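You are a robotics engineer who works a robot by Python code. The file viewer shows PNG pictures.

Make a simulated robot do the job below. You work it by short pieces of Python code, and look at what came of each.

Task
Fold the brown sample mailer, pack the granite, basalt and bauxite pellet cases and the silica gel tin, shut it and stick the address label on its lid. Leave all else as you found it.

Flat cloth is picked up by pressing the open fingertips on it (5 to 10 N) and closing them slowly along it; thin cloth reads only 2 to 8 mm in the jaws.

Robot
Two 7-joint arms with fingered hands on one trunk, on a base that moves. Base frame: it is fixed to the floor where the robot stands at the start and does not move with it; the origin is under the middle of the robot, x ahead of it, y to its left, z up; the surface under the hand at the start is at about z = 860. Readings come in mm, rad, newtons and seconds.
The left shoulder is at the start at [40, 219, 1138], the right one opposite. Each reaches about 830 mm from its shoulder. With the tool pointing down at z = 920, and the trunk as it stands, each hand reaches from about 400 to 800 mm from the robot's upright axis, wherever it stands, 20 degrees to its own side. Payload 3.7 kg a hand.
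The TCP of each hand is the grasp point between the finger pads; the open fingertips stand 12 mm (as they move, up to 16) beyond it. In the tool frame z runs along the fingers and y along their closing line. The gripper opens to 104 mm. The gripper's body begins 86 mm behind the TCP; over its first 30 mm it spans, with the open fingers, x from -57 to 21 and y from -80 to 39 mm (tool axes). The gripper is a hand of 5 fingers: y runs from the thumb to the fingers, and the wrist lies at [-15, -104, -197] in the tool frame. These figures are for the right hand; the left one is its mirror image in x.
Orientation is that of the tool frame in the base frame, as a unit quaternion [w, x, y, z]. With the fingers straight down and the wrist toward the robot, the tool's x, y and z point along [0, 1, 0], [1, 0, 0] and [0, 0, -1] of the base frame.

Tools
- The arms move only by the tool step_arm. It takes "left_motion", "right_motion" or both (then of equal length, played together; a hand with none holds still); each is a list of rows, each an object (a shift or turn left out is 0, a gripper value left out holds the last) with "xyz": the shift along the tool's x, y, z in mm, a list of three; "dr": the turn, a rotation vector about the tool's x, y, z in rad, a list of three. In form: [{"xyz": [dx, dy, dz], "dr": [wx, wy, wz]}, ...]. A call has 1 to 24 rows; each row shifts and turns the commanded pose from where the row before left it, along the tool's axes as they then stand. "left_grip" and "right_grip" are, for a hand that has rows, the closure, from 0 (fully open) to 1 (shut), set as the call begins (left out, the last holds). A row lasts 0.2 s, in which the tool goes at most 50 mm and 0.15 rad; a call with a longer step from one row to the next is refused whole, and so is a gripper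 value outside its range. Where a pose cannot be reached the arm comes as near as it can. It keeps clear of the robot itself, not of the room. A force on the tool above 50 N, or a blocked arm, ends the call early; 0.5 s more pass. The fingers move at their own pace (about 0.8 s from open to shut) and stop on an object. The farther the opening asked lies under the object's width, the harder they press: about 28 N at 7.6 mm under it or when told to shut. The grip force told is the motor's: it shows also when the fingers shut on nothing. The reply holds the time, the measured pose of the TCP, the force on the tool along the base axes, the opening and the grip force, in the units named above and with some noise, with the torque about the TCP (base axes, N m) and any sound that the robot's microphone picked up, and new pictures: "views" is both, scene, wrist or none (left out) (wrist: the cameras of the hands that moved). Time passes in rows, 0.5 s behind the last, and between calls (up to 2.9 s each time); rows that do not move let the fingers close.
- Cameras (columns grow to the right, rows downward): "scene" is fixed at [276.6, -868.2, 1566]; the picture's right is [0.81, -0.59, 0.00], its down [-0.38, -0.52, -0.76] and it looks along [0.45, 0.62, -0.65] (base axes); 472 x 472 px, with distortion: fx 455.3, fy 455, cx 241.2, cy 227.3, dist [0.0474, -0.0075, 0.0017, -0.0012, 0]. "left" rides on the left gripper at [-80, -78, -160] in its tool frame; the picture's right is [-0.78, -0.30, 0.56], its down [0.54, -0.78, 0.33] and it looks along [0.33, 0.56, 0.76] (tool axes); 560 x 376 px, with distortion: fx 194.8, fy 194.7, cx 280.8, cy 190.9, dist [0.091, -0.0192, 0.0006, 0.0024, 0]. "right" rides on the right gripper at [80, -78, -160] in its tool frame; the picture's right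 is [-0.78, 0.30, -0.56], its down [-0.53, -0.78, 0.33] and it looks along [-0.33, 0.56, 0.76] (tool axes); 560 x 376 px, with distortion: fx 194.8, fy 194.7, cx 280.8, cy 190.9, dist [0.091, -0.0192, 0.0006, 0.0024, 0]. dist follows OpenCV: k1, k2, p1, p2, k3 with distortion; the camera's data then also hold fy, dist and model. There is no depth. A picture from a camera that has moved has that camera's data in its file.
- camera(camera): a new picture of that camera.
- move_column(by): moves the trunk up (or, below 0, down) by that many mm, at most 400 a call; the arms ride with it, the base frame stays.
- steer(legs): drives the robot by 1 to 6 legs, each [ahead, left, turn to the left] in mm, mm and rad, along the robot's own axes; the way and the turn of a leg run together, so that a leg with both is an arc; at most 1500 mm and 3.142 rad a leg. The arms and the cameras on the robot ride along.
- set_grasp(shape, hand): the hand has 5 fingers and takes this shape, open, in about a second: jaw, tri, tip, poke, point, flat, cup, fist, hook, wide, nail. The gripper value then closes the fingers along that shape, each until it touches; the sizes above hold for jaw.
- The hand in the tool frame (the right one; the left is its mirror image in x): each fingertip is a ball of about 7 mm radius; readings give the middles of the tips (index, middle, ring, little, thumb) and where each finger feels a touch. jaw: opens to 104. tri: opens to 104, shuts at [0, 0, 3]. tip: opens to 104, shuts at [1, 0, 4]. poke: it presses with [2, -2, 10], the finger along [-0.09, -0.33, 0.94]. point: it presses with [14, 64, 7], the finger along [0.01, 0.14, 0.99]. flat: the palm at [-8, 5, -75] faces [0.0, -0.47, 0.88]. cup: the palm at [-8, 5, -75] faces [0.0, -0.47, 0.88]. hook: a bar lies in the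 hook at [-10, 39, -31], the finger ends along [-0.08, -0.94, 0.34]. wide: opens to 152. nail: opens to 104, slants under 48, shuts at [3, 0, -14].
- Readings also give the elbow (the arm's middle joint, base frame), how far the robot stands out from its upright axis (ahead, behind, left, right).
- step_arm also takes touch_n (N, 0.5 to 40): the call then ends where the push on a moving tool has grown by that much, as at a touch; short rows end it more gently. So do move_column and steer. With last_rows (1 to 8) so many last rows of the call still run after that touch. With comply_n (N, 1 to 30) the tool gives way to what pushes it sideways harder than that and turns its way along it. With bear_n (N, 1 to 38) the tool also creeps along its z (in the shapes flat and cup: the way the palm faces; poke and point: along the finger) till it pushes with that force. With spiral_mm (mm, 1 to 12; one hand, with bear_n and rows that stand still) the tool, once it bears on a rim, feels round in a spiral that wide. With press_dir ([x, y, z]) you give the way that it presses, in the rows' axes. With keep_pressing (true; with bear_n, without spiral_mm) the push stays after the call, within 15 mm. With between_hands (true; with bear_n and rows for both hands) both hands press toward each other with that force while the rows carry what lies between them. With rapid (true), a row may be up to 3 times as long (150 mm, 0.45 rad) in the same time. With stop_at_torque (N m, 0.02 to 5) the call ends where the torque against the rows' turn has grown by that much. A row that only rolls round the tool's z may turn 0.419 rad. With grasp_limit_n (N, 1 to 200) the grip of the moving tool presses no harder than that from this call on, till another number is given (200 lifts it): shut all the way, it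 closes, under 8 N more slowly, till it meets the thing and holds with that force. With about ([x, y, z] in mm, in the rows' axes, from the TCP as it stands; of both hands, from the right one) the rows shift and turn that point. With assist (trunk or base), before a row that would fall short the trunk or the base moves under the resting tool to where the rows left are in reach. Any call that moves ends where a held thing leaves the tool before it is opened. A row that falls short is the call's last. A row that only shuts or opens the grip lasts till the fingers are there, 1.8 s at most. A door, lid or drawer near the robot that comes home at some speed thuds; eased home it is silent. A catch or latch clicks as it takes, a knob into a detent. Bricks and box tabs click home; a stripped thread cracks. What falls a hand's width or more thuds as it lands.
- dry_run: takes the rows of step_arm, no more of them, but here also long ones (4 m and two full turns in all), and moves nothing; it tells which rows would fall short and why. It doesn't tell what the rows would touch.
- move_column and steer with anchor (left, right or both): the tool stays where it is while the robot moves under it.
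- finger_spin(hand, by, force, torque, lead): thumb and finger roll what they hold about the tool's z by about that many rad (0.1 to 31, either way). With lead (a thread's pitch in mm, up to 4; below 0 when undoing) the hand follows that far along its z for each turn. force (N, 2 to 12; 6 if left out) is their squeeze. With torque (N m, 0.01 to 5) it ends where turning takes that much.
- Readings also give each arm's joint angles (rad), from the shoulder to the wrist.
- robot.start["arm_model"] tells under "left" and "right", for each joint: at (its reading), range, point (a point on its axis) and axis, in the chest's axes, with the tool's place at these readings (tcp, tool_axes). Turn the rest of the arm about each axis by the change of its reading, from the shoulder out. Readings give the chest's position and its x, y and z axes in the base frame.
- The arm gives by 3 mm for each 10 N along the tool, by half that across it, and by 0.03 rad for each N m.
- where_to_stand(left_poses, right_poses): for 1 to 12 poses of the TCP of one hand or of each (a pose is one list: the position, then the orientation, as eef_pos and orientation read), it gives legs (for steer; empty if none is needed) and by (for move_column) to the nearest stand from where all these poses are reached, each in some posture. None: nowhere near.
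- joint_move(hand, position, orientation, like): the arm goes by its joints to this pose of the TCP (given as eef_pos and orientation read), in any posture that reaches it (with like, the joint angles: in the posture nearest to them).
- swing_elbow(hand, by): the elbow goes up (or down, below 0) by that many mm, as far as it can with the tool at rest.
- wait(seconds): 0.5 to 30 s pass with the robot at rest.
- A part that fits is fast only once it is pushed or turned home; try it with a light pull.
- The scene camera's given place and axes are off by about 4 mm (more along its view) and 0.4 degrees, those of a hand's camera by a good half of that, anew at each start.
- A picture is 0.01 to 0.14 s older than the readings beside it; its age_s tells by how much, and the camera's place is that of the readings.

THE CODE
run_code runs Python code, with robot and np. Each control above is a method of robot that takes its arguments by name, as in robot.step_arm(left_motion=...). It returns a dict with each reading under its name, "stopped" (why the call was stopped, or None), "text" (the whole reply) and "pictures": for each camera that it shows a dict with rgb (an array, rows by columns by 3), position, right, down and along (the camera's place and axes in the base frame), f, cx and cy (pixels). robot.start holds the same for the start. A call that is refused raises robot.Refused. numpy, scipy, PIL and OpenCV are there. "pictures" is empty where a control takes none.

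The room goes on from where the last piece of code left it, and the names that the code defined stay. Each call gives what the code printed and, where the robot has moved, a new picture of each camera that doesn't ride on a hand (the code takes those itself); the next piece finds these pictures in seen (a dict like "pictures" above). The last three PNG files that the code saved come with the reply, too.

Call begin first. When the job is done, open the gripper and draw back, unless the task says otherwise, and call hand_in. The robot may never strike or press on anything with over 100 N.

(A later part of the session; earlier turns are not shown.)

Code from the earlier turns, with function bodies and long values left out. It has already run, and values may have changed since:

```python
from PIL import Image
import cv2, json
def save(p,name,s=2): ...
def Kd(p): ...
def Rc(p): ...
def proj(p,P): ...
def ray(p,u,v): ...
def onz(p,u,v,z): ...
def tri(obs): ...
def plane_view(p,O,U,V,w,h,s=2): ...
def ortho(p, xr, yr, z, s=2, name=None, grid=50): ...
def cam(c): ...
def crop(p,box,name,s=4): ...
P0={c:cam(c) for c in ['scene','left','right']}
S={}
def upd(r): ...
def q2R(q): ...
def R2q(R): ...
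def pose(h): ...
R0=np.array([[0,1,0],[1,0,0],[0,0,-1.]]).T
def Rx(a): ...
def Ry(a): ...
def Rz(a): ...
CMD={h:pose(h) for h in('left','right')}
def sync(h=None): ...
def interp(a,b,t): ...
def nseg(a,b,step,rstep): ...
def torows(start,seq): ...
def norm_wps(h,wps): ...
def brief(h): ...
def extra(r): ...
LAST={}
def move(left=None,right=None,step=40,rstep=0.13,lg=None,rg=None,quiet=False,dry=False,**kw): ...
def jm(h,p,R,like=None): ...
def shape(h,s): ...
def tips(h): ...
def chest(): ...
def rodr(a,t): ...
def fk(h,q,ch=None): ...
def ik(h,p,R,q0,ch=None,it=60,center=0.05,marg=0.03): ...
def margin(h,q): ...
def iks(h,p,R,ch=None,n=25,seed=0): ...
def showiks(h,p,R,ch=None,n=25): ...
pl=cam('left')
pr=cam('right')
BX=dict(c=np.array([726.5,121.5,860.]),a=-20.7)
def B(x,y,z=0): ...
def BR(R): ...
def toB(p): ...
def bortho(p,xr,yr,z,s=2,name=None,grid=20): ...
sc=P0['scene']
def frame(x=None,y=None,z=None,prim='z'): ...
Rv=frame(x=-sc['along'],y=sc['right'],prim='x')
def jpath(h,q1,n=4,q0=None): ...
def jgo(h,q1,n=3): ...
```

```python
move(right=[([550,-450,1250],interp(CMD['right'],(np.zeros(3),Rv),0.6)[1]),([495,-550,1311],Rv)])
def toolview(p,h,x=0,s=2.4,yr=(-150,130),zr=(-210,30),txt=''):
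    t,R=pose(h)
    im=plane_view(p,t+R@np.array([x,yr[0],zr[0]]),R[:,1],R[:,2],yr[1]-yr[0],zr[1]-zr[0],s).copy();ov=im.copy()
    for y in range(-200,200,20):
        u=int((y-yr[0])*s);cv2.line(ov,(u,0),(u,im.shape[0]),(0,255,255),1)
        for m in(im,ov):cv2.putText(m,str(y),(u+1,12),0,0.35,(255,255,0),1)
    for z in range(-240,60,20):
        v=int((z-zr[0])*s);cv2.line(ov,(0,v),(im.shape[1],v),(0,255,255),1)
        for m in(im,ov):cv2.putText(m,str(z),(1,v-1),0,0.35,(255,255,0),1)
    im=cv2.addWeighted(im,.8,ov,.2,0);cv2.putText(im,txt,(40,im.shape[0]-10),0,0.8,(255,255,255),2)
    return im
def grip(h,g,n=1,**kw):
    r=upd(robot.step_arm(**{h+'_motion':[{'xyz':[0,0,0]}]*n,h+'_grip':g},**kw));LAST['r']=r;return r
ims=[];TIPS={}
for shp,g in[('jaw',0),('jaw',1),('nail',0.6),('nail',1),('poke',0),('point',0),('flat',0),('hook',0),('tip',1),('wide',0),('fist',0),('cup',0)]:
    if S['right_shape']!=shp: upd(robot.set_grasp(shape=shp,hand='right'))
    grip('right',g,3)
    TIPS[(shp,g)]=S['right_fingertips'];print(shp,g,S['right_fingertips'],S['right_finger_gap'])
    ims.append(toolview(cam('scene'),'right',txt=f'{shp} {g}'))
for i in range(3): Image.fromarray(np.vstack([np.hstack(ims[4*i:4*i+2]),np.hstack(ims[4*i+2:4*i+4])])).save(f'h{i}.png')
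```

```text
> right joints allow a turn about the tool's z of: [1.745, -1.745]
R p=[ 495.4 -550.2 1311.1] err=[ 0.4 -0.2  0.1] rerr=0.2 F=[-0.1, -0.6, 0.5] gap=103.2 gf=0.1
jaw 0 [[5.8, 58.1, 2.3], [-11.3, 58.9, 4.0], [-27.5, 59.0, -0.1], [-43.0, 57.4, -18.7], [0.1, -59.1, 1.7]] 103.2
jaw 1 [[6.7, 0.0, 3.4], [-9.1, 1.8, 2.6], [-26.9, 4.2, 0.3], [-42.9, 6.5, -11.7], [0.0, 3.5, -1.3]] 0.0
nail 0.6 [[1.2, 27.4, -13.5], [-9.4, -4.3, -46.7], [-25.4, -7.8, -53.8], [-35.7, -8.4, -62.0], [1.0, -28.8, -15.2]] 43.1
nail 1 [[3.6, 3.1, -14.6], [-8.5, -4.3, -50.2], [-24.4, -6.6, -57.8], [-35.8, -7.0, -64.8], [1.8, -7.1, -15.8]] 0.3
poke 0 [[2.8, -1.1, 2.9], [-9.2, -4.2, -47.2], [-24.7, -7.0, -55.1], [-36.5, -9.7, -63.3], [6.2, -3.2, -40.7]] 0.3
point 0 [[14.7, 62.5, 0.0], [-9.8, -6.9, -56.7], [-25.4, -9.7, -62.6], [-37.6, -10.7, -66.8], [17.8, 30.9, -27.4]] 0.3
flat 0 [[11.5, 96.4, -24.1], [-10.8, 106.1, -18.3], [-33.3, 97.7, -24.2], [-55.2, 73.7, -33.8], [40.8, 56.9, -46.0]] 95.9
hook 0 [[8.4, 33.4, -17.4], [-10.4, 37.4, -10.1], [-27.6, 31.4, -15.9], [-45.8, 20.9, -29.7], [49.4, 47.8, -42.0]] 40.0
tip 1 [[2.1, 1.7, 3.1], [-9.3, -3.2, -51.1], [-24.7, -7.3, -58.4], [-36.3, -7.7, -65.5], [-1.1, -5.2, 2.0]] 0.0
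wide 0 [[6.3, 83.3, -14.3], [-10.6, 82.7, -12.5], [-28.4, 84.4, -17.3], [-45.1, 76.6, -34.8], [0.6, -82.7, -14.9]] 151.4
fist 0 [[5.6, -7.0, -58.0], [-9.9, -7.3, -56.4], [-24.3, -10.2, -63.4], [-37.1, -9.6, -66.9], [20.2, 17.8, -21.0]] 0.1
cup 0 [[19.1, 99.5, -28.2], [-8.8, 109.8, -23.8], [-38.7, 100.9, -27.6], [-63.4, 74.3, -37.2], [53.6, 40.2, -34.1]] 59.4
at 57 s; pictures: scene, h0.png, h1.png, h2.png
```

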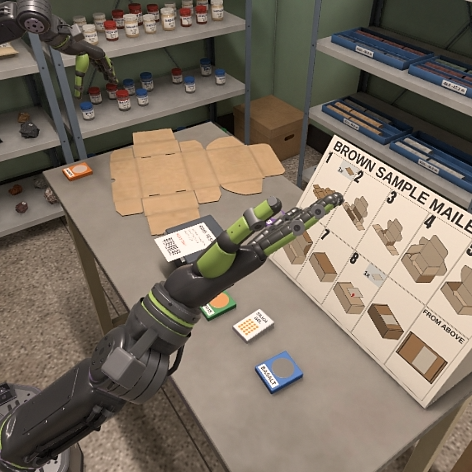

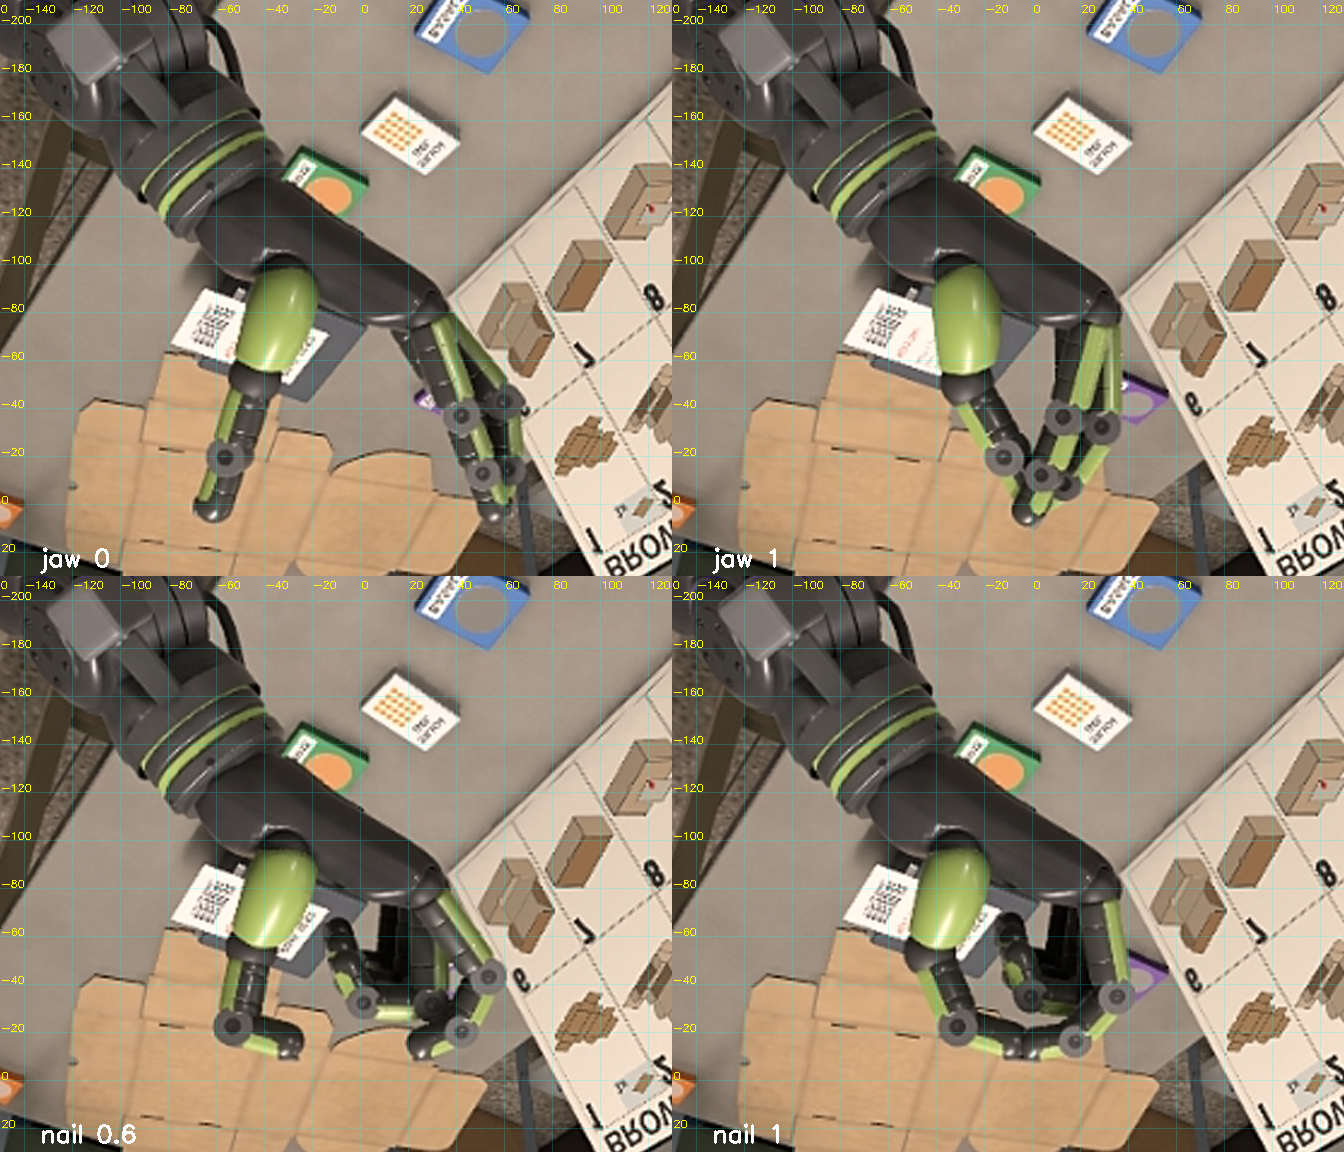

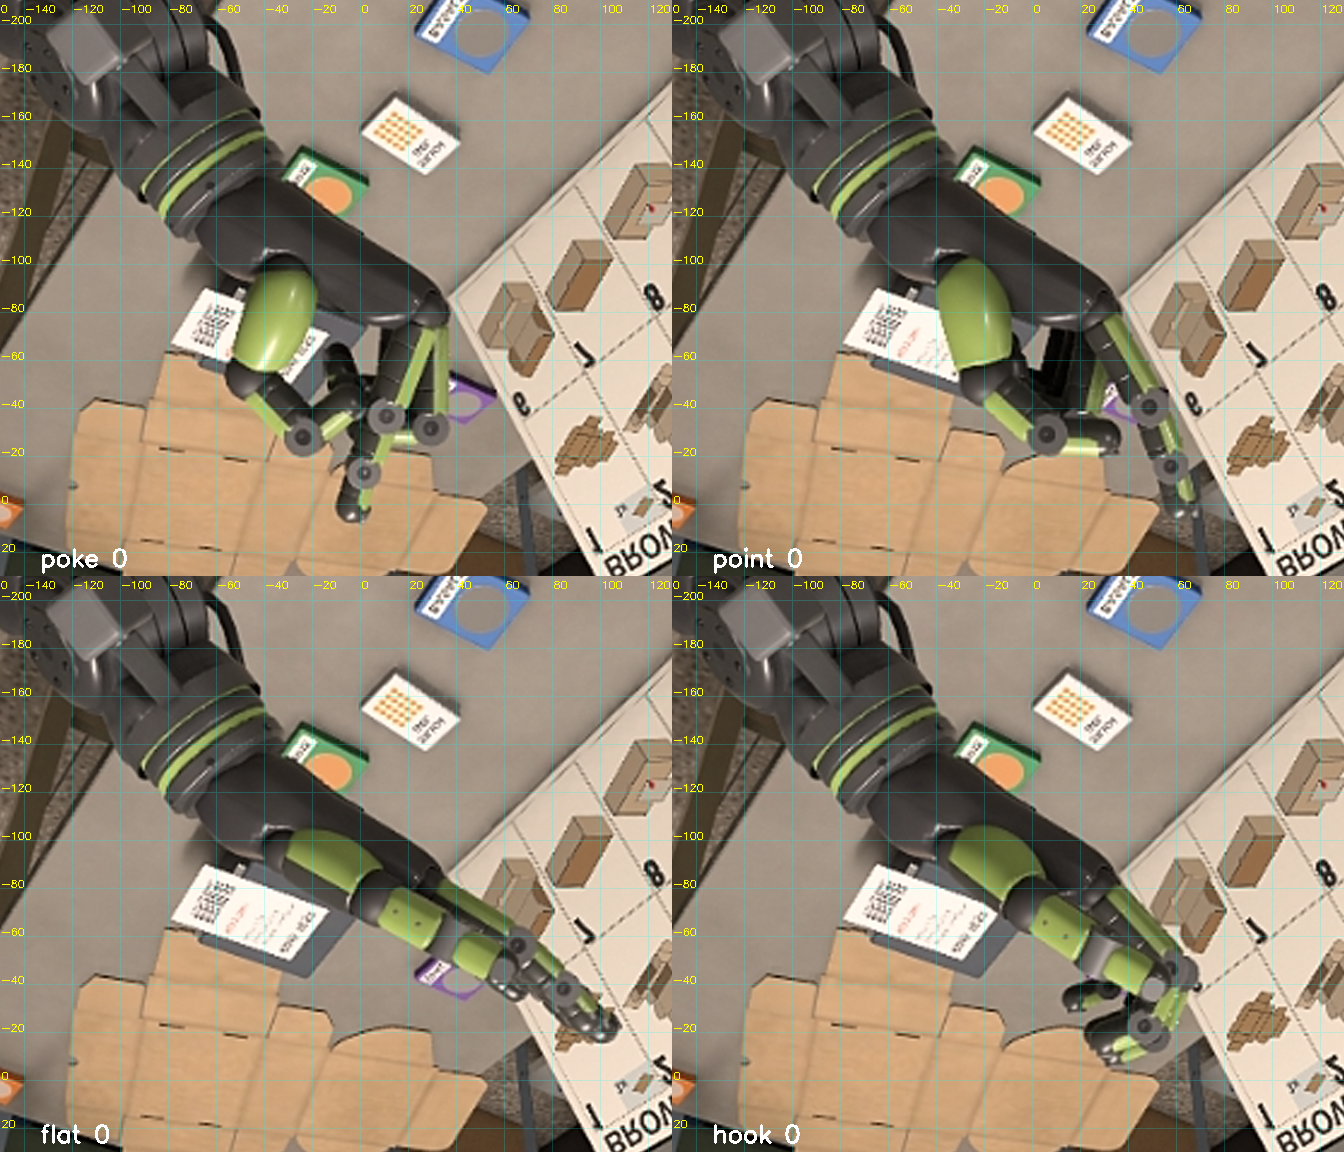

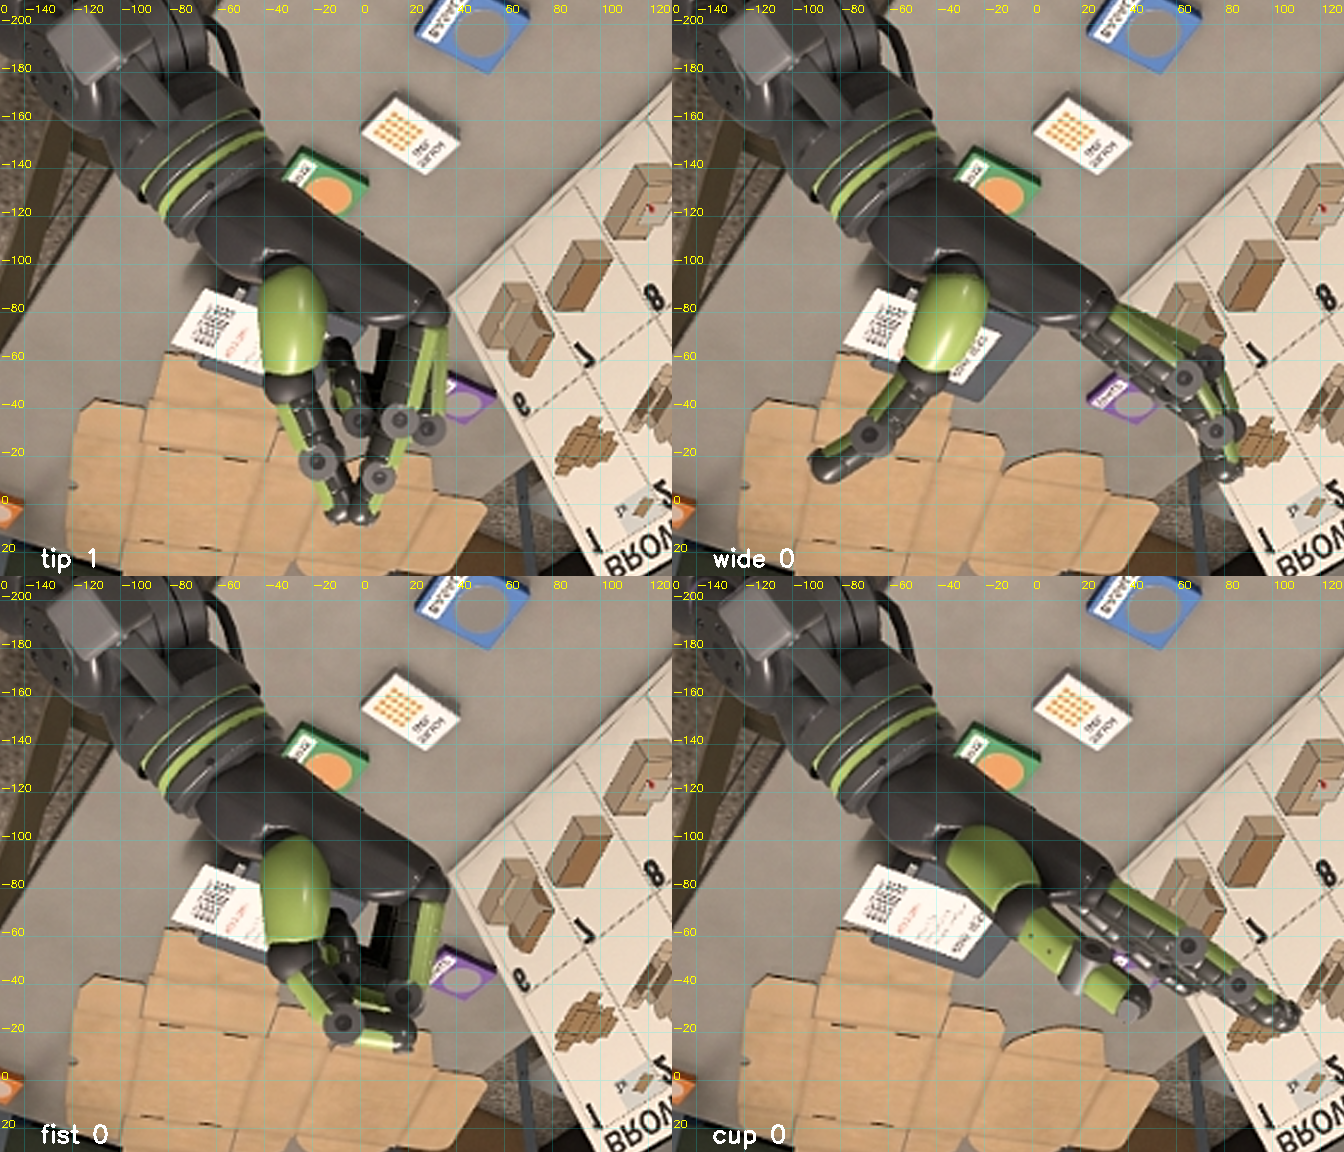

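```python
shape('right','jaw');grip('right',0)
move(right=[([550,-450,1250],interp(CMD['right'],(np.zeros(3),R0),0.4)[1]),([520,-400,1150],R0)])
ortho(P0['left'],(-100,1000),(-900,900),0,0.75,'o1.png',grid=100)
ortho(P0['right'],(-100,1000),(-900,900),0,0.75,'o2.png',grid=100)
ortho(cam('scene'),(-100,1300),(-700,1100),0,0.75,'o3.png',grid=100)
print(S['stands out'])
```

```text
[] [[7.3, 61.0, 1.7], [-11.1, 64.9, 2.7], [-27.4, 64.2, -0.5], [-47.6, 60.6, -21.7], [4.0, -56.7, 2.9]]
  > right joints allow a turn about the tool's z of: [2.094, -1.396]
R p=[ 518.7 -397.6 1151.7] err=[-1.3  2.4  1.7] rerr=0.2 F=[-0.5, 0.9, 0.2] gap=95.9 gf=0.1
[707.0, 359.0, 467.0, 553.0]
at 65 s; pictures: scene, o1.png, o2.png, o3.png
```

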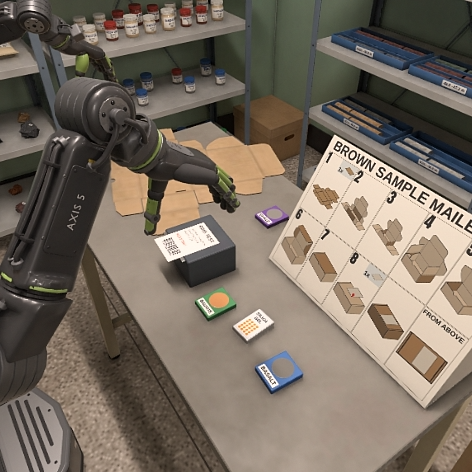

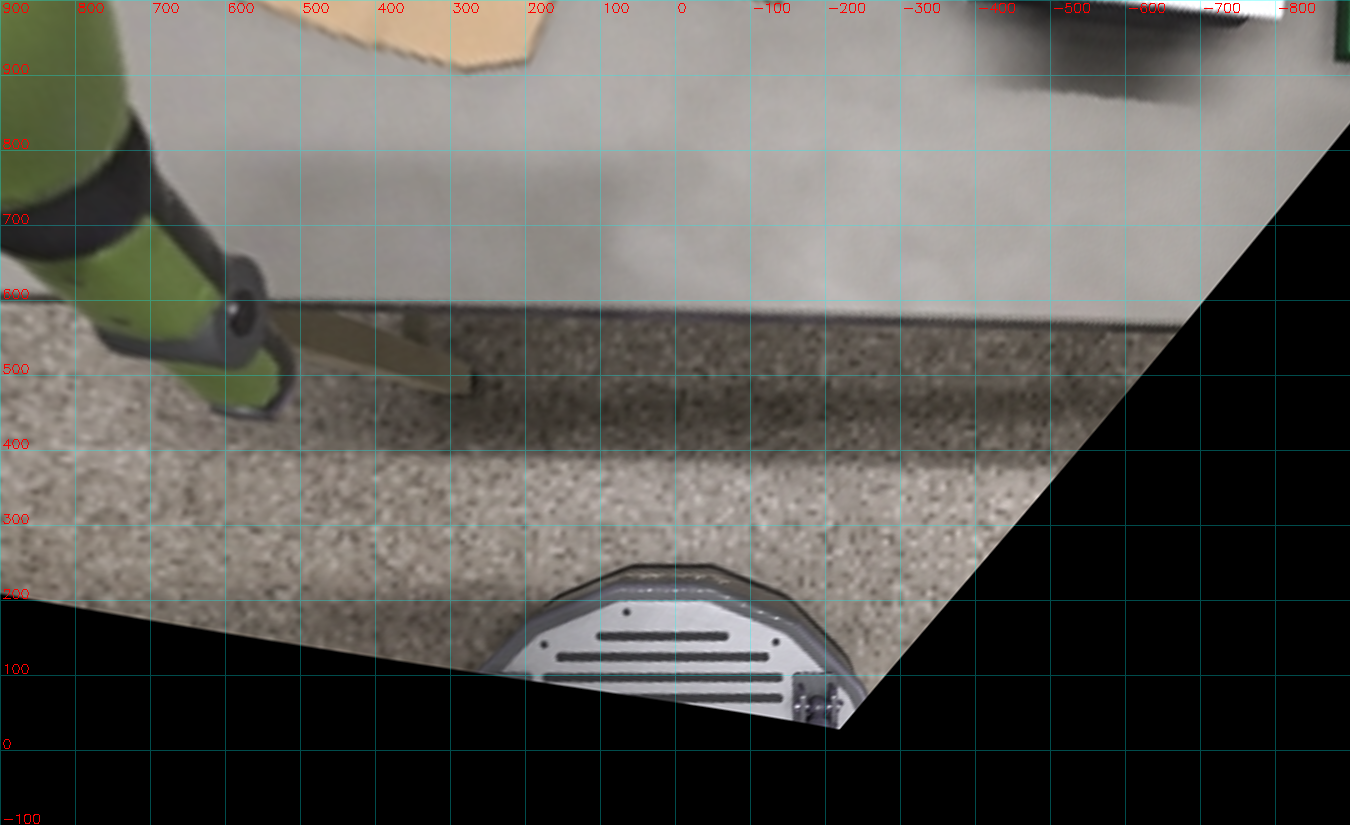

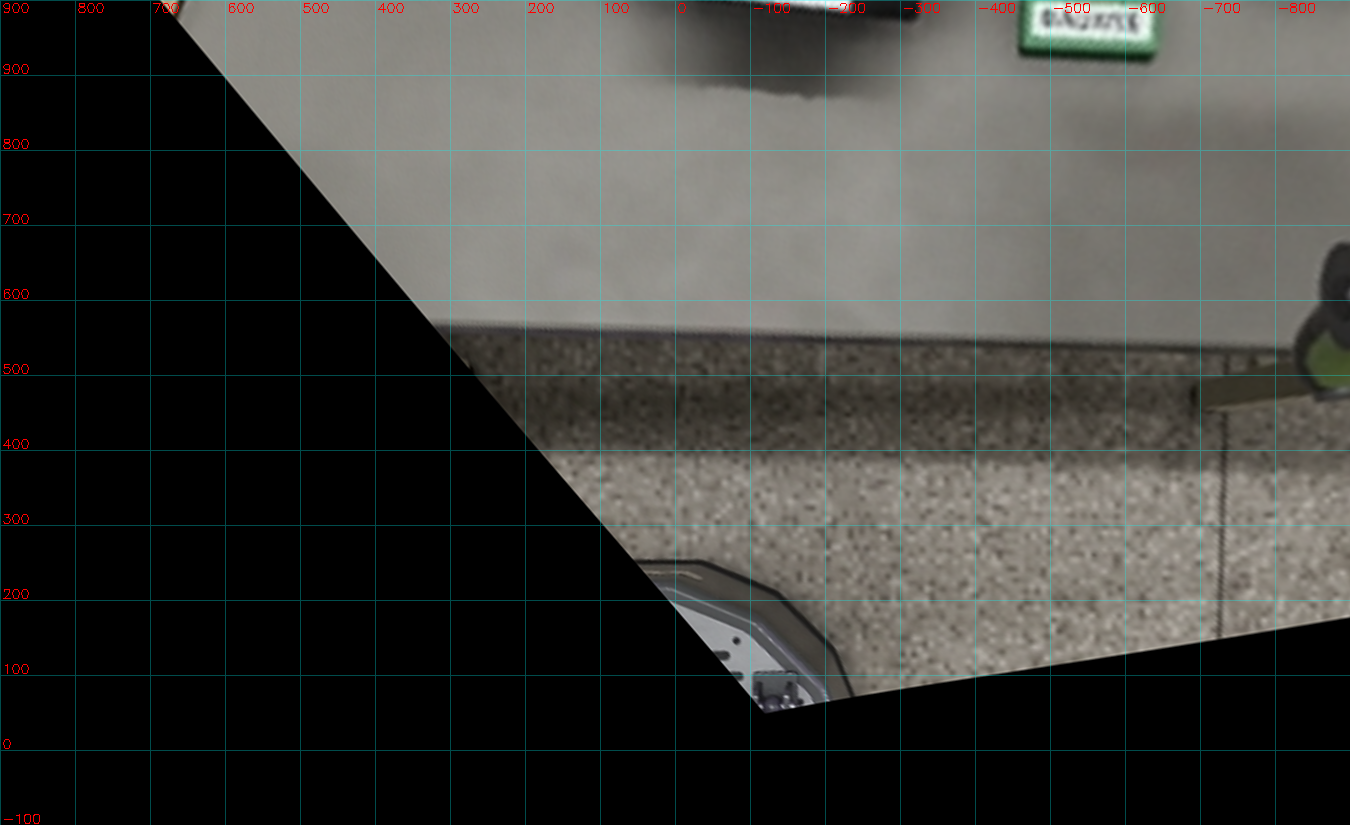

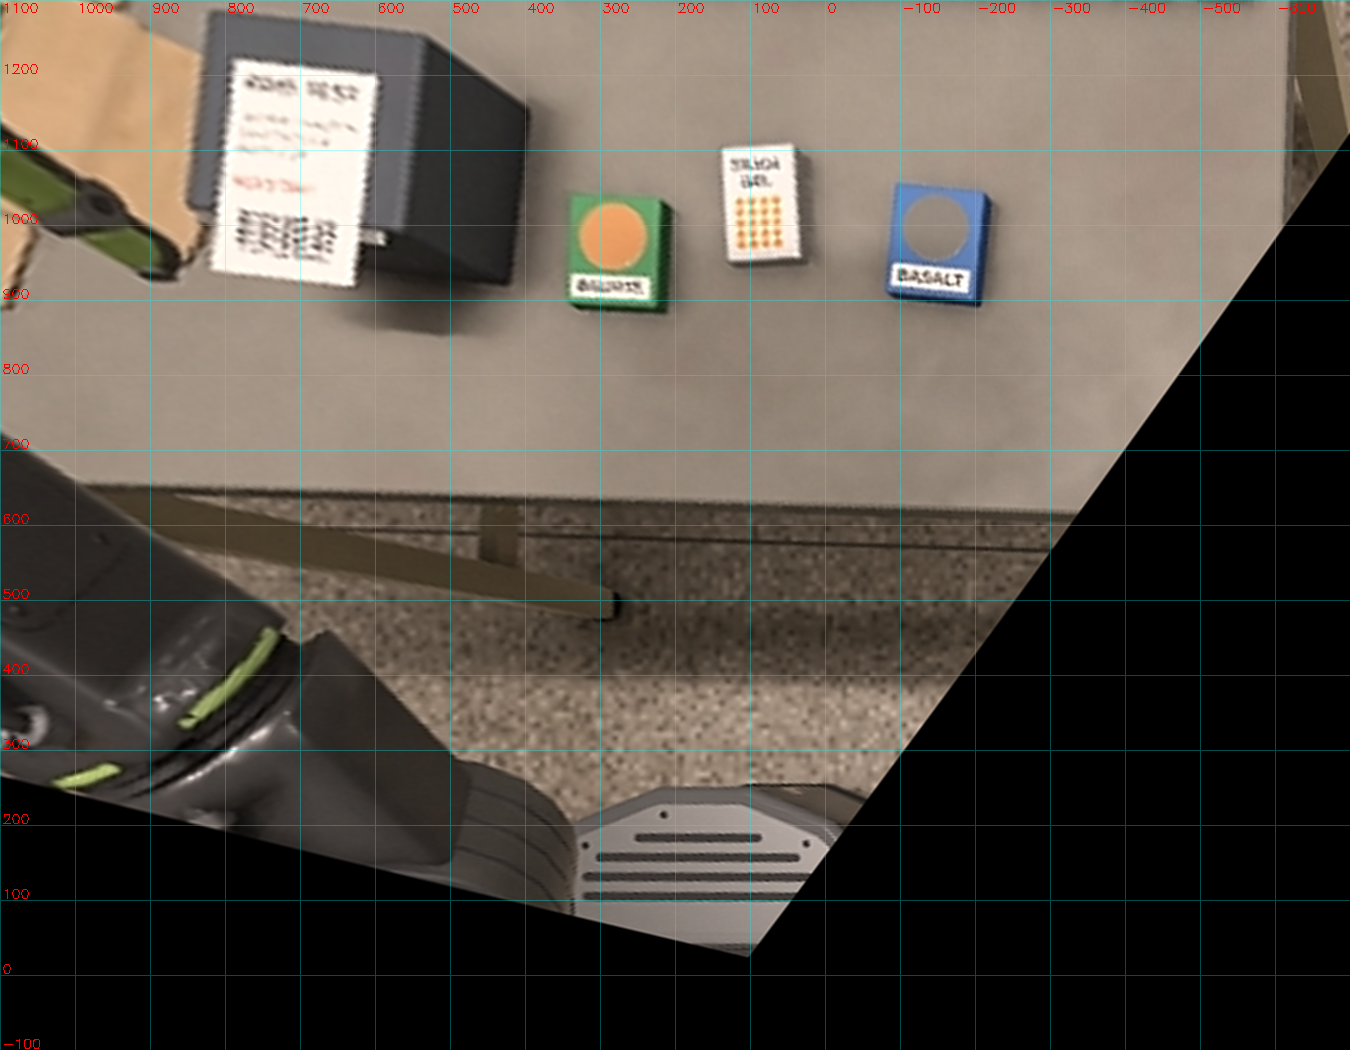

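```python
print(tri([(P0['scene'],612/2.5,52/2.5),(pl,462/2.5,197/2.5),(P0['left'],327/2.5,382/2.5)]))
print(tri([(P0['scene'],610/2.5,213/2.5),(pl,570/2.5,287/2.5)]))
print('far shelf',tri([(P0['scene'],793/2.5,103/2.5),(pl,680/2.5,175/2.5)]))
print('far shelf2',tri([(P0['scene'],777/2.5,270/2.5),(pl,746/2.5,265/2.5)]))
# table height from blank features
print(tri([(P0['right'],78/2.5,54/2.5),(pr,120/2.5,490/2.5),(pl,1347/2.5,558/2.5),(P0['left'],756/2.5,459/2.5)]))
print(tri([(P0['right'],215/2.5,55/2.5),(pr,281/2.5,425/2.5),(pl,1351/2.5,422/2.5),(P0['left'],752/2.5,401/2.5)]))
```

```text
(array([1742.66, 1123.45,  849.94]), [array([0.1, 1.2]), array([-0.4,  0.9]), array([-0.7, -1.1])])
(array([1710.2 , 1086.14,  535.17]), [array([-0.1,  0.5]), array([-0.2, -0.3])])
far shelf (array([1589.72,  525.26,  829.04]), [array([-17.5,  28.1]), array([-10.7, -32.7])])
far shelf2 (array([1552.95,  498.31,  583.38]), [array([-17.9,  19.3]), array([ -4.1, -23.1])])
(array([656.72,  42.28, 863.34]), [array([-1.6,  0.3]), array([0.3, 0.9]), array([-1.6,  0.1]), array([-0.2, -1.1])])
(array([722.55,  18.02, 863.5 ]), [array([-1.1, -0.2]), array([0.3, 0.6]), array([-2.,  1.]), array([ 0. , -1.1])])
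at 65 s; pictures: none, as the robot has not moved
```

```python
FX=[8,-11,-28,-44]
KN=[(10,26,-80),(-10,28,-80),(-29,24,-83),(-46,17,-88)]
CURL={1:[(-10,28,-31),(-10,-1,-35),(-9,-4,-48)],2:[(-27,24,-35),(-26,-4,-40),(-25,-7,-55)],3:[(-42,18,-45),(-38,-5,-50),(-36,-9,-63)]}
def fing(idx,mid=None):
    F=[[KN[0]]+idx]
    for i in(1,2,3):
        if mid is None:F.append([KN[i]]+CURL[i])
        else:
            d=[(0,0,0),(0,0,0),(-17,-1,-4),(-32,-4,-19)][i];F.append([KN[i]]+[tuple(np.add(m,d)) for m in mid])
    return F
HS={('jaw',0):(fing([(8,42,-37),(7,51,-13),(6,58,2)],[(-11,60,-43),(-11,61,-15),(-11,59,4)]),[(0,-44,-52),(0,-55,-20),(0,-59,2)]),
('jaw',1):(fing([(8,16,-36),(7,9,-12),(6,7,4)],[(-11,31,-33),(-11,18,-9),(-11,7,4)]),[(0,-28,-52),(0,-18,-19),(0,-8,3)]),
('tip',0):(fing([(8,42,-37),(5,51,-13),(2,58,2)]),[(0,-44,-52),(0,-55,-20),(0,-59,2)]),
('tip',1):(fing([(8,16,-35),(5,9,-12),(2,5,3)]),[(0,-28,-52),(0,-18,-18),(0,-7,2)]),
('poke',0):(fing([(7,11,-37),(4,2,-13),(3,-1,3)]),[(5,-45,-55),(6,-24,-28),(6,-3,-41)]),
('point',0):(fing([(13,49,-40),(14,58,-16),(14.7,62.5,0)]),[(10,-25,-50),(15,6,-29),(18,31,-27)]),
('nail',0.6):(fing([(6,53,-43),(3,42,-20),(1,27.4,-13.5)]),[(1,-46,-55),(1,-53,-22),(1,-29,-15)]),
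('nail',1):(fing([(6,35,-35),(4,18,-16),(3,5,-14.5)]),[(1,-42,-55),(1,-31,-22),(2,-7,-16)]),
('fist',0):(fing([(8,18,-35),(7,-5,-42),(6,-7,-58)]),[(10,-30,-50),(15,-7,-23),(20,18,-21)]),
('flat',0):([[KN[0],(11,64,-56),(11,83,-38),(11.5,96,-24)],[KN[1],(-11,68,-54),(-11,90,-34),(-11,106,-18)],[KN[2],(-31,62,-57),(-32,83,-38),(-33,98,-24)],[KN[3],(-50,45,-64),(-53,62,-47),(-55,74,-34)]],[(25,5,-73),(35,35,-58),(41,57,-46)]),
}
HS[('tri',0)]=HS[('jaw',0)]
def hand_caps(sh,g=0):
    if (sh,g) in HS:F,T=HS[(sh,g)]
    else:
        ks=sorted(k[1] for k in HS if k[0]==sh);a,b=HS[(sh,ks[0])],HS[(sh,ks[-1])];t=0 if len(ks)==1 else (g-ks[0])/(ks[-1]-ks[0])
        F=np.array(a[0],float)*(1-t)+np.array(b[0],float)*t;T=np.array(a[1],float)*(1-t)+np.array(b[1],float)*t
    C=[]
    for n,f in zip(['idx','mid','ring','lit'],F):
        for j in range(3):C.append((n+str(j),f[j],f[j+1],[9,8.5,7][j]))
    C+=[('th0',(2,-30,-88),T[0],14),('th1',T[0],T[1],9.5),('th2',T[1],T[2],7.5)]
    C+=[('palm',(4,-45,-118),(6,20,-88),16),('palm',(-17,-45,-118),(-17,20,-88),16),('palm',(-38,-45,-118),(-42,12,-92),16),('wrist',(-15,-66,-142),(-15,-104,-197),35),('wj',(-15,-104,-197),(-15,-104,-198),48),('cam',(85,-86,-171),(85,-86,-172),24),('cam',(75,-85,-170),(20,-72,-152),10)]
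    return C
_sp={}
def hand_sph(h,p,R,sh,g=0):
    key=(h,sh,round(g,2))
    if key not in _sp:
        P=[];r=[];nm=[]
        for n,a,b,rr in hand_caps(sh,g):
            a=np.array(a,float);b=np.array(b,float);k=int(np.linalg.norm(b-a)/(rr*0.6))+2
            for t in np.linspace(0,1,k):P.append(a+(b-a)*t);r.append(rr);nm.append(n)
        P=np.array(P)
        if h=='left':P[:,0]*=-1
        _sp[key]=(P,np.array(r),np.array(nm))
    P,r,nm=_sp[key];return p+P@R.T,r,nm
# blank model: panels in box frame
ANG=dict(F=0,Bk=0,lid=0,tuck=0,dL=0,dR=0,eFL=0,eFR=0,eBL=0,eBR=0,oL=0,oR=0,iL=0,iR=0)
def panels(A=None):
    a=dict(ANG);a.update(A or {});out={}
    def hinge(T,pt,ax,deg):
        Q=rodr(np.array(ax,float),np.radians(deg));pt=np.array(pt,float);return T[0]+T[1]@(pt-Q@pt),T[1]@Q
    def add(n,T,poly): out[n]=(T,np.array(poly,float))
    I=(np.array([0,0,1.]),np.eye(3))
    add('base',I,[(-67,-102),(67,-102),(67,102),(-67,102)])
    TF=hinge(I,(-67,0,0),(0,1,0),a['F']);add('F',TF,[(-141,-101),(-67,-101),(-67,101),(-141,101)])
    TB=hinge(I,(67,0,0),(0,-1,0),a['Bk']);add('Bk',TB,[(67,-101),(141,-101),(141,101),(67,101)])
    TL=hinge(TB,(141,0,0),(0,-1,0),a['lid']);add('lid',TL,[(141,-93),(271,-93),(271,93),(141,93)])
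    add('tuck',hinge(TL,(271,0,0),(0,-1,0),a['tuck']),[(271,-88),(324,-88),(338,-74),(338,74),(324,88),(271,88)])
    for s,n in((1,'L'),(-1,'R')):
        add('d'+n,hinge(TL,(0,92*s,0),(s,0,0),a['d'+n]),[(143,92*s),(263,92*s),(241,157*s),(199,157*s),(168,137*s),(150,116*s)])
        add('eF'+n,hinge(TF,(0,100*s,0),(s,0,0),a['eF'+n]),[(-70,100*s),(-139,100*s),(-137,139*s),(-123,162*s),(-70,162*s)])
        add('eB'+n,hinge(TB,(0,100*s,0),(s,0,0),a['eB'+n]),[(70,100*s),(138,100*s),(136,139*s),(122,162*s),(70,162*s)])
        TO=hinge(I,(0,102.5*s,0),(s,0,0),a['o'+n]);add('o'+n,TO,[(-68,102*s),(68,102*s),(68,177*s),(-68,177*s)])
        TS=hinge(TO,(0,177*s,0),(s,0,0),a['i'+n]/2);TI=hinge(TS,(0,183*s,0),(s,0,0),a['i'+n]/2)
        add('i'+n,TI,[(-64,183*s),(64,183*s),(61,254*s),(-61,254*s)])
    return out
def pan_pt(n,x,y,z=0,A=None):
    T,_=panels(A)[n];return B(*(T[0]+T[1]@np.array([x,y,z],float)))
def poly_dist(P2,poly):
    d=np.full(len(P2),1e9);sg=[]
    for a,b in zip(poly,np.roll(poly,-1,0)):
        e=b-a;t=np.clip((P2-a)@e/(e@e),0,1);d=np.minimum(d,np.linalg.norm(P2-a-t[:,None]*e,axis=1));sg.append(e[0]*(P2[:,1]-a[1])-e[1]*(P2[:,0]-a[0]))
    sg=np.array(sg);d[(sg>=0).all(0)|(sg<=0).all(0)]=0;return d
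def clear(h,p,R,sh,g=0,A=None,thr=8):
    P,r,nm=hand_sph(h,np.array(p,float),R,sh,g);Pb=toB(P);res={}
    for n,(T,poly) in panels(A).items():
        L=(Pb-T[0])@T[1];d=np.hypot(poly_dist(L[:,:2],poly),L[:,2])-r-1;i=d.argmin()
        if d[i]<thr:res[n]=(str(nm[i]),round(float(d[i]),1))
    on=(P[:,0]>440)&(P[:,1]<330);d=np.where(on,P[:,2]-r-BX['c'][2],999);i=d.argmin()
    if d[i]<thr:res['table']=(str(nm[i]),round(float(d[i]),1))
    return res
def hh(l,r):
    P,a,n1=hand_sph('left',*l);Q,b,n2=hand_sph('right',*r);D=np.linalg.norm(P[:,None]-Q[None],axis=2)-a[:,None]-b[None];i,j=np.unravel_index(D.argmin(),D.shape);return round(float(D[i,j])),str(n1[i]),str(n2[j])
def overlay(p,name,s=3,box=None,A=None,pts=None,draw=True):
    im=cv2.resize(p['rgb'],None,fx=s,fy=s,interpolation=cv2.INTER_CUBIC)
    if draw:
      for n,(T,poly) in panels(A).items():
        W=np.array([B(*(T[0]+T[1]@np.array([x,y,0.]))) for x,y in poly])
        for a,b in zip(W,np.roll(W,-1,0)):
            uv=(proj(p,a+np.linspace(0,1,10)[:,None]*(b-a))+.5)*s
            uv=uv[uv[:,0]>-5000]
            if len(uv)>1:cv2.polylines(im,[uv.round().astype(np.int32)],False,(0,255,255),1,cv2.LINE_AA)
    if pts is not None:
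        for u in (proj(p,pts)+.5)*s: cv2.circle(im,(int(u[0]),int(u[1])),3,(255,0,0),-1)
    if box: im=im[int(box[1]*s):int(box[3]*s),int(box[0]*s):int(box[2]*s)]
    if name:Image.fromarray(im).save(name)
    return im
overlay(cam('scene'),'s.png',6,(90,100,310,260));overlay(pl,'l.png',2.5);
```

```text
at 67 s; pictures: s.png, l.png
```

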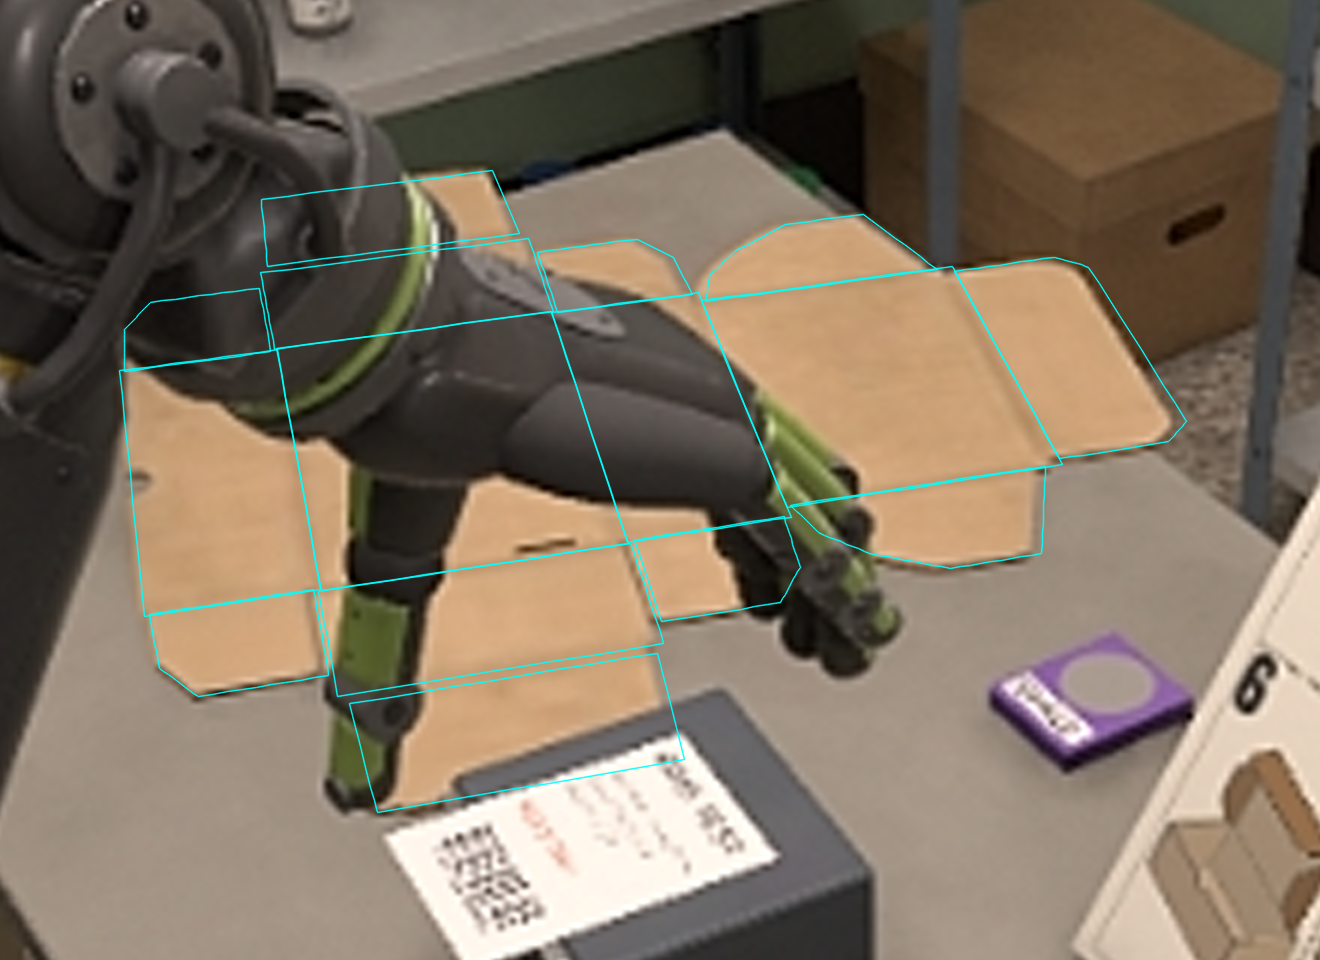

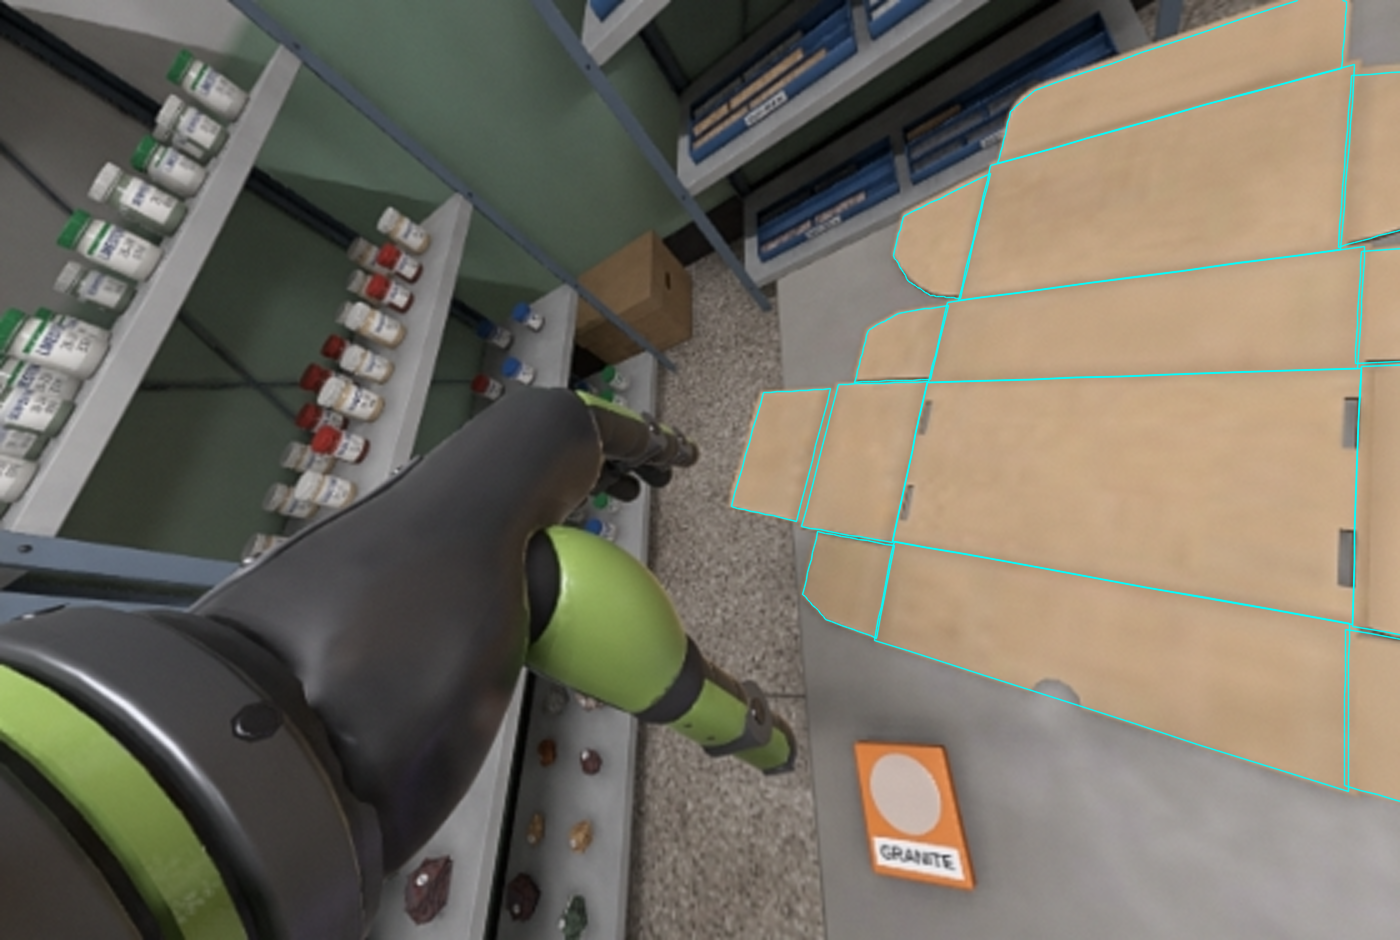

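```python
def drive(x,y,a,**kw):
    x0,y0,a0=S['robot x, y, heading'];d=Rz(-np.degrees(a0))@np.array([x-x0,y-y0,0.])
    r=upd(robot.steer(legs=[[float(d[0]),float(d[1]),float(np.radians(a)-a0)]],**kw));sync();print(extra(r),r['stopped'],S['robot x, y, heading'],S['chest position']);return r
drive(120,190,-15)
print(S['left_joint angles'],S['right_joint angles'])
for yaw in(-45,-70,-90):
    print('L',yaw);showiks('left',B(25,55,12),BR(Rz(yaw)@R0),n=12)
for yaw in(0,20):
    print('R',yaw);showiks('right',B(-120,-50,-5),BR(Rz(yaw)@R0),n=12)
overlay(cam('left'),'l.png',2.5);
```

```text
[] None [143.1, 172.5, -0.25] [144.0, 171.8, 1137.1]
[1.756, 0.654, -1.4, 1.293, 1.105, -1.511, 0.939] [1.48, 1.004, -0.665, 1.524, 1.182, -1.787, 0.304]
L -45
[ 0.95  0.38 -0.57  1.23  1.04 -1.37 -0.49] m0.64 elbow [507. 419. 979.] wrist [ 740.  266. 1069.]
[ 0.85  0.05 -0.02  1.23  0.54 -1.63 -0.75] m0.37 elbow [483. 329. 944.] wrist [ 740.  266. 1069.]
[ 0.97  0.4  -0.61  1.23 -2.07  1.35  2.66] m0.34 elbow [509. 424. 982.] wrist [ 740.  266. 1069.]
[ 1.48  0.62 -1.63  1.23 -1.37  0.82  2.75] m0.25 elbow [ 537.  473. 1110.] wrist [ 740.  266. 1069.]
[ 1.   -0.37  0.69  1.23 -0.17 -1.72 -1.22] m0.04 elbow [463. 214. 987.] wrist [ 740.  265. 1069.]
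L -70
[ 1.14  0.38 -0.78  0.91 -1.73  1.42  2.12] m0.59 elbow [ 531.  408. 1025.] wrist [ 786.  269. 1069.]
[ 1.12  0.35 -0.68  0.91  1.33 -1.46 -1.03] m0.55 elbow [ 529.  401. 1018.] wrist [ 786.  268. 1069.]
[ 1.65  0.45 -2.06  0.92 -0.59  0.95  1.9 ] m0.51 elbow [ 549.  422. 1151.] wrist [ 786.  269. 1069.]
[ 1.03  0.18 -0.27  0.91  0.95 -1.64 -1.11] m0.37 elbow [517. 359. 992.] wrist [ 786.  268. 1069.]
[ 1.16 -0.28  0.84  0.91 -0.22 -1.83 -1.6 ] m0.12 elbow [ 497.  235. 1027.] wrist [ 786.  268. 1069.]
[ 1.35 -0.37  1.33  0.91  2.46  1.74  1.34] m0.03 elbow [ 498.  209. 1075.] wrist [ 786.  268. 1069.]
L -90
[ 1.58  0.25 -2.11  0.5  -0.42  1.34  1.48] m0.45 elbow [ 553.  361. 1130.] wrist [ 820.  257. 1069.]
[ 1.29  0.22 -0.8   0.5   1.47 -1.6  -1.51] m0.41 elbow [ 544.  355. 1065.] wrist [ 820.  257. 1069.]
[ 1.38 -0.18  1.23  0.5   2.53  1.79  1.23] m0.22 elbow [ 527.  263. 1084.] wrist [ 820.  256. 1069.]
[ 1.31 -0.14  0.87  0.49 -0.25 -1.82 -1.83] m0.18 elbow [ 528.  274. 1067.] wrist [ 821.  257. 1069.]
R 0
[ 1.42  0.12 -1.69  1.76 -2.38  1.6  -1.35] m0.41 elbow [ 426. -144. 1087.] wrist [ 494.  140. 1052.]
[ 1.8  -0.01 -2.09  1.76 -2.08  1.26 -1.08] m0.40 elbow [ 433. -106. 1200.] wrist [ 494.  140. 1052.]
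[ 1.19  0.12 -1.46  1.76  0.56 -1.75  1.6 ] m0.26 elbow [ 409. -139. 1023.] wrist [ 494.  140. 1052.]
[ 0.63 -0.12 -0.88  1.76 -0.13 -1.89  0.94] m0.11 elbow [330. -44. 893.] wrist [ 494.  140. 1052.]
[ 0.4  -0.37 -0.63  1.76 -0.51 -1.78  0.58] m0.03 elbow [281.  41. 875.] wrist [ 494.  140. 1052.]
R 20
[ 1.65  0.18 -1.93  1.83 -2.28  1.19 -1.48] m0.58 elbow [ 423. -163. 1155.] wrist [ 492.  103. 1052.]
[ 1.08  0.21 -1.33  1.83  0.51 -1.58  1.19] m0.43 elbow [ 385. -164.  993.] wrist [ 492.  103. 1052.]
[ 1.31  0.24 -1.57  1.83 -2.47  1.44 -1.75] m0.40 elbow [ 406. -177. 1058.] wrist [ 492.  103. 1052.]
[ 0.67  0.   -0.88  1.83  0.12 -1.74  0.72] m0.27 elbow [330. -85. 896.] wrist [ 492.  103. 1052.]
[ 0.39 -0.32 -0.56  1.83 -0.27 -1.7   0.26] m0.09 elbow [277.  25. 868.] wrist [ 492.  103. 1052.]
at 74 s; pictures: scene, l.png
```

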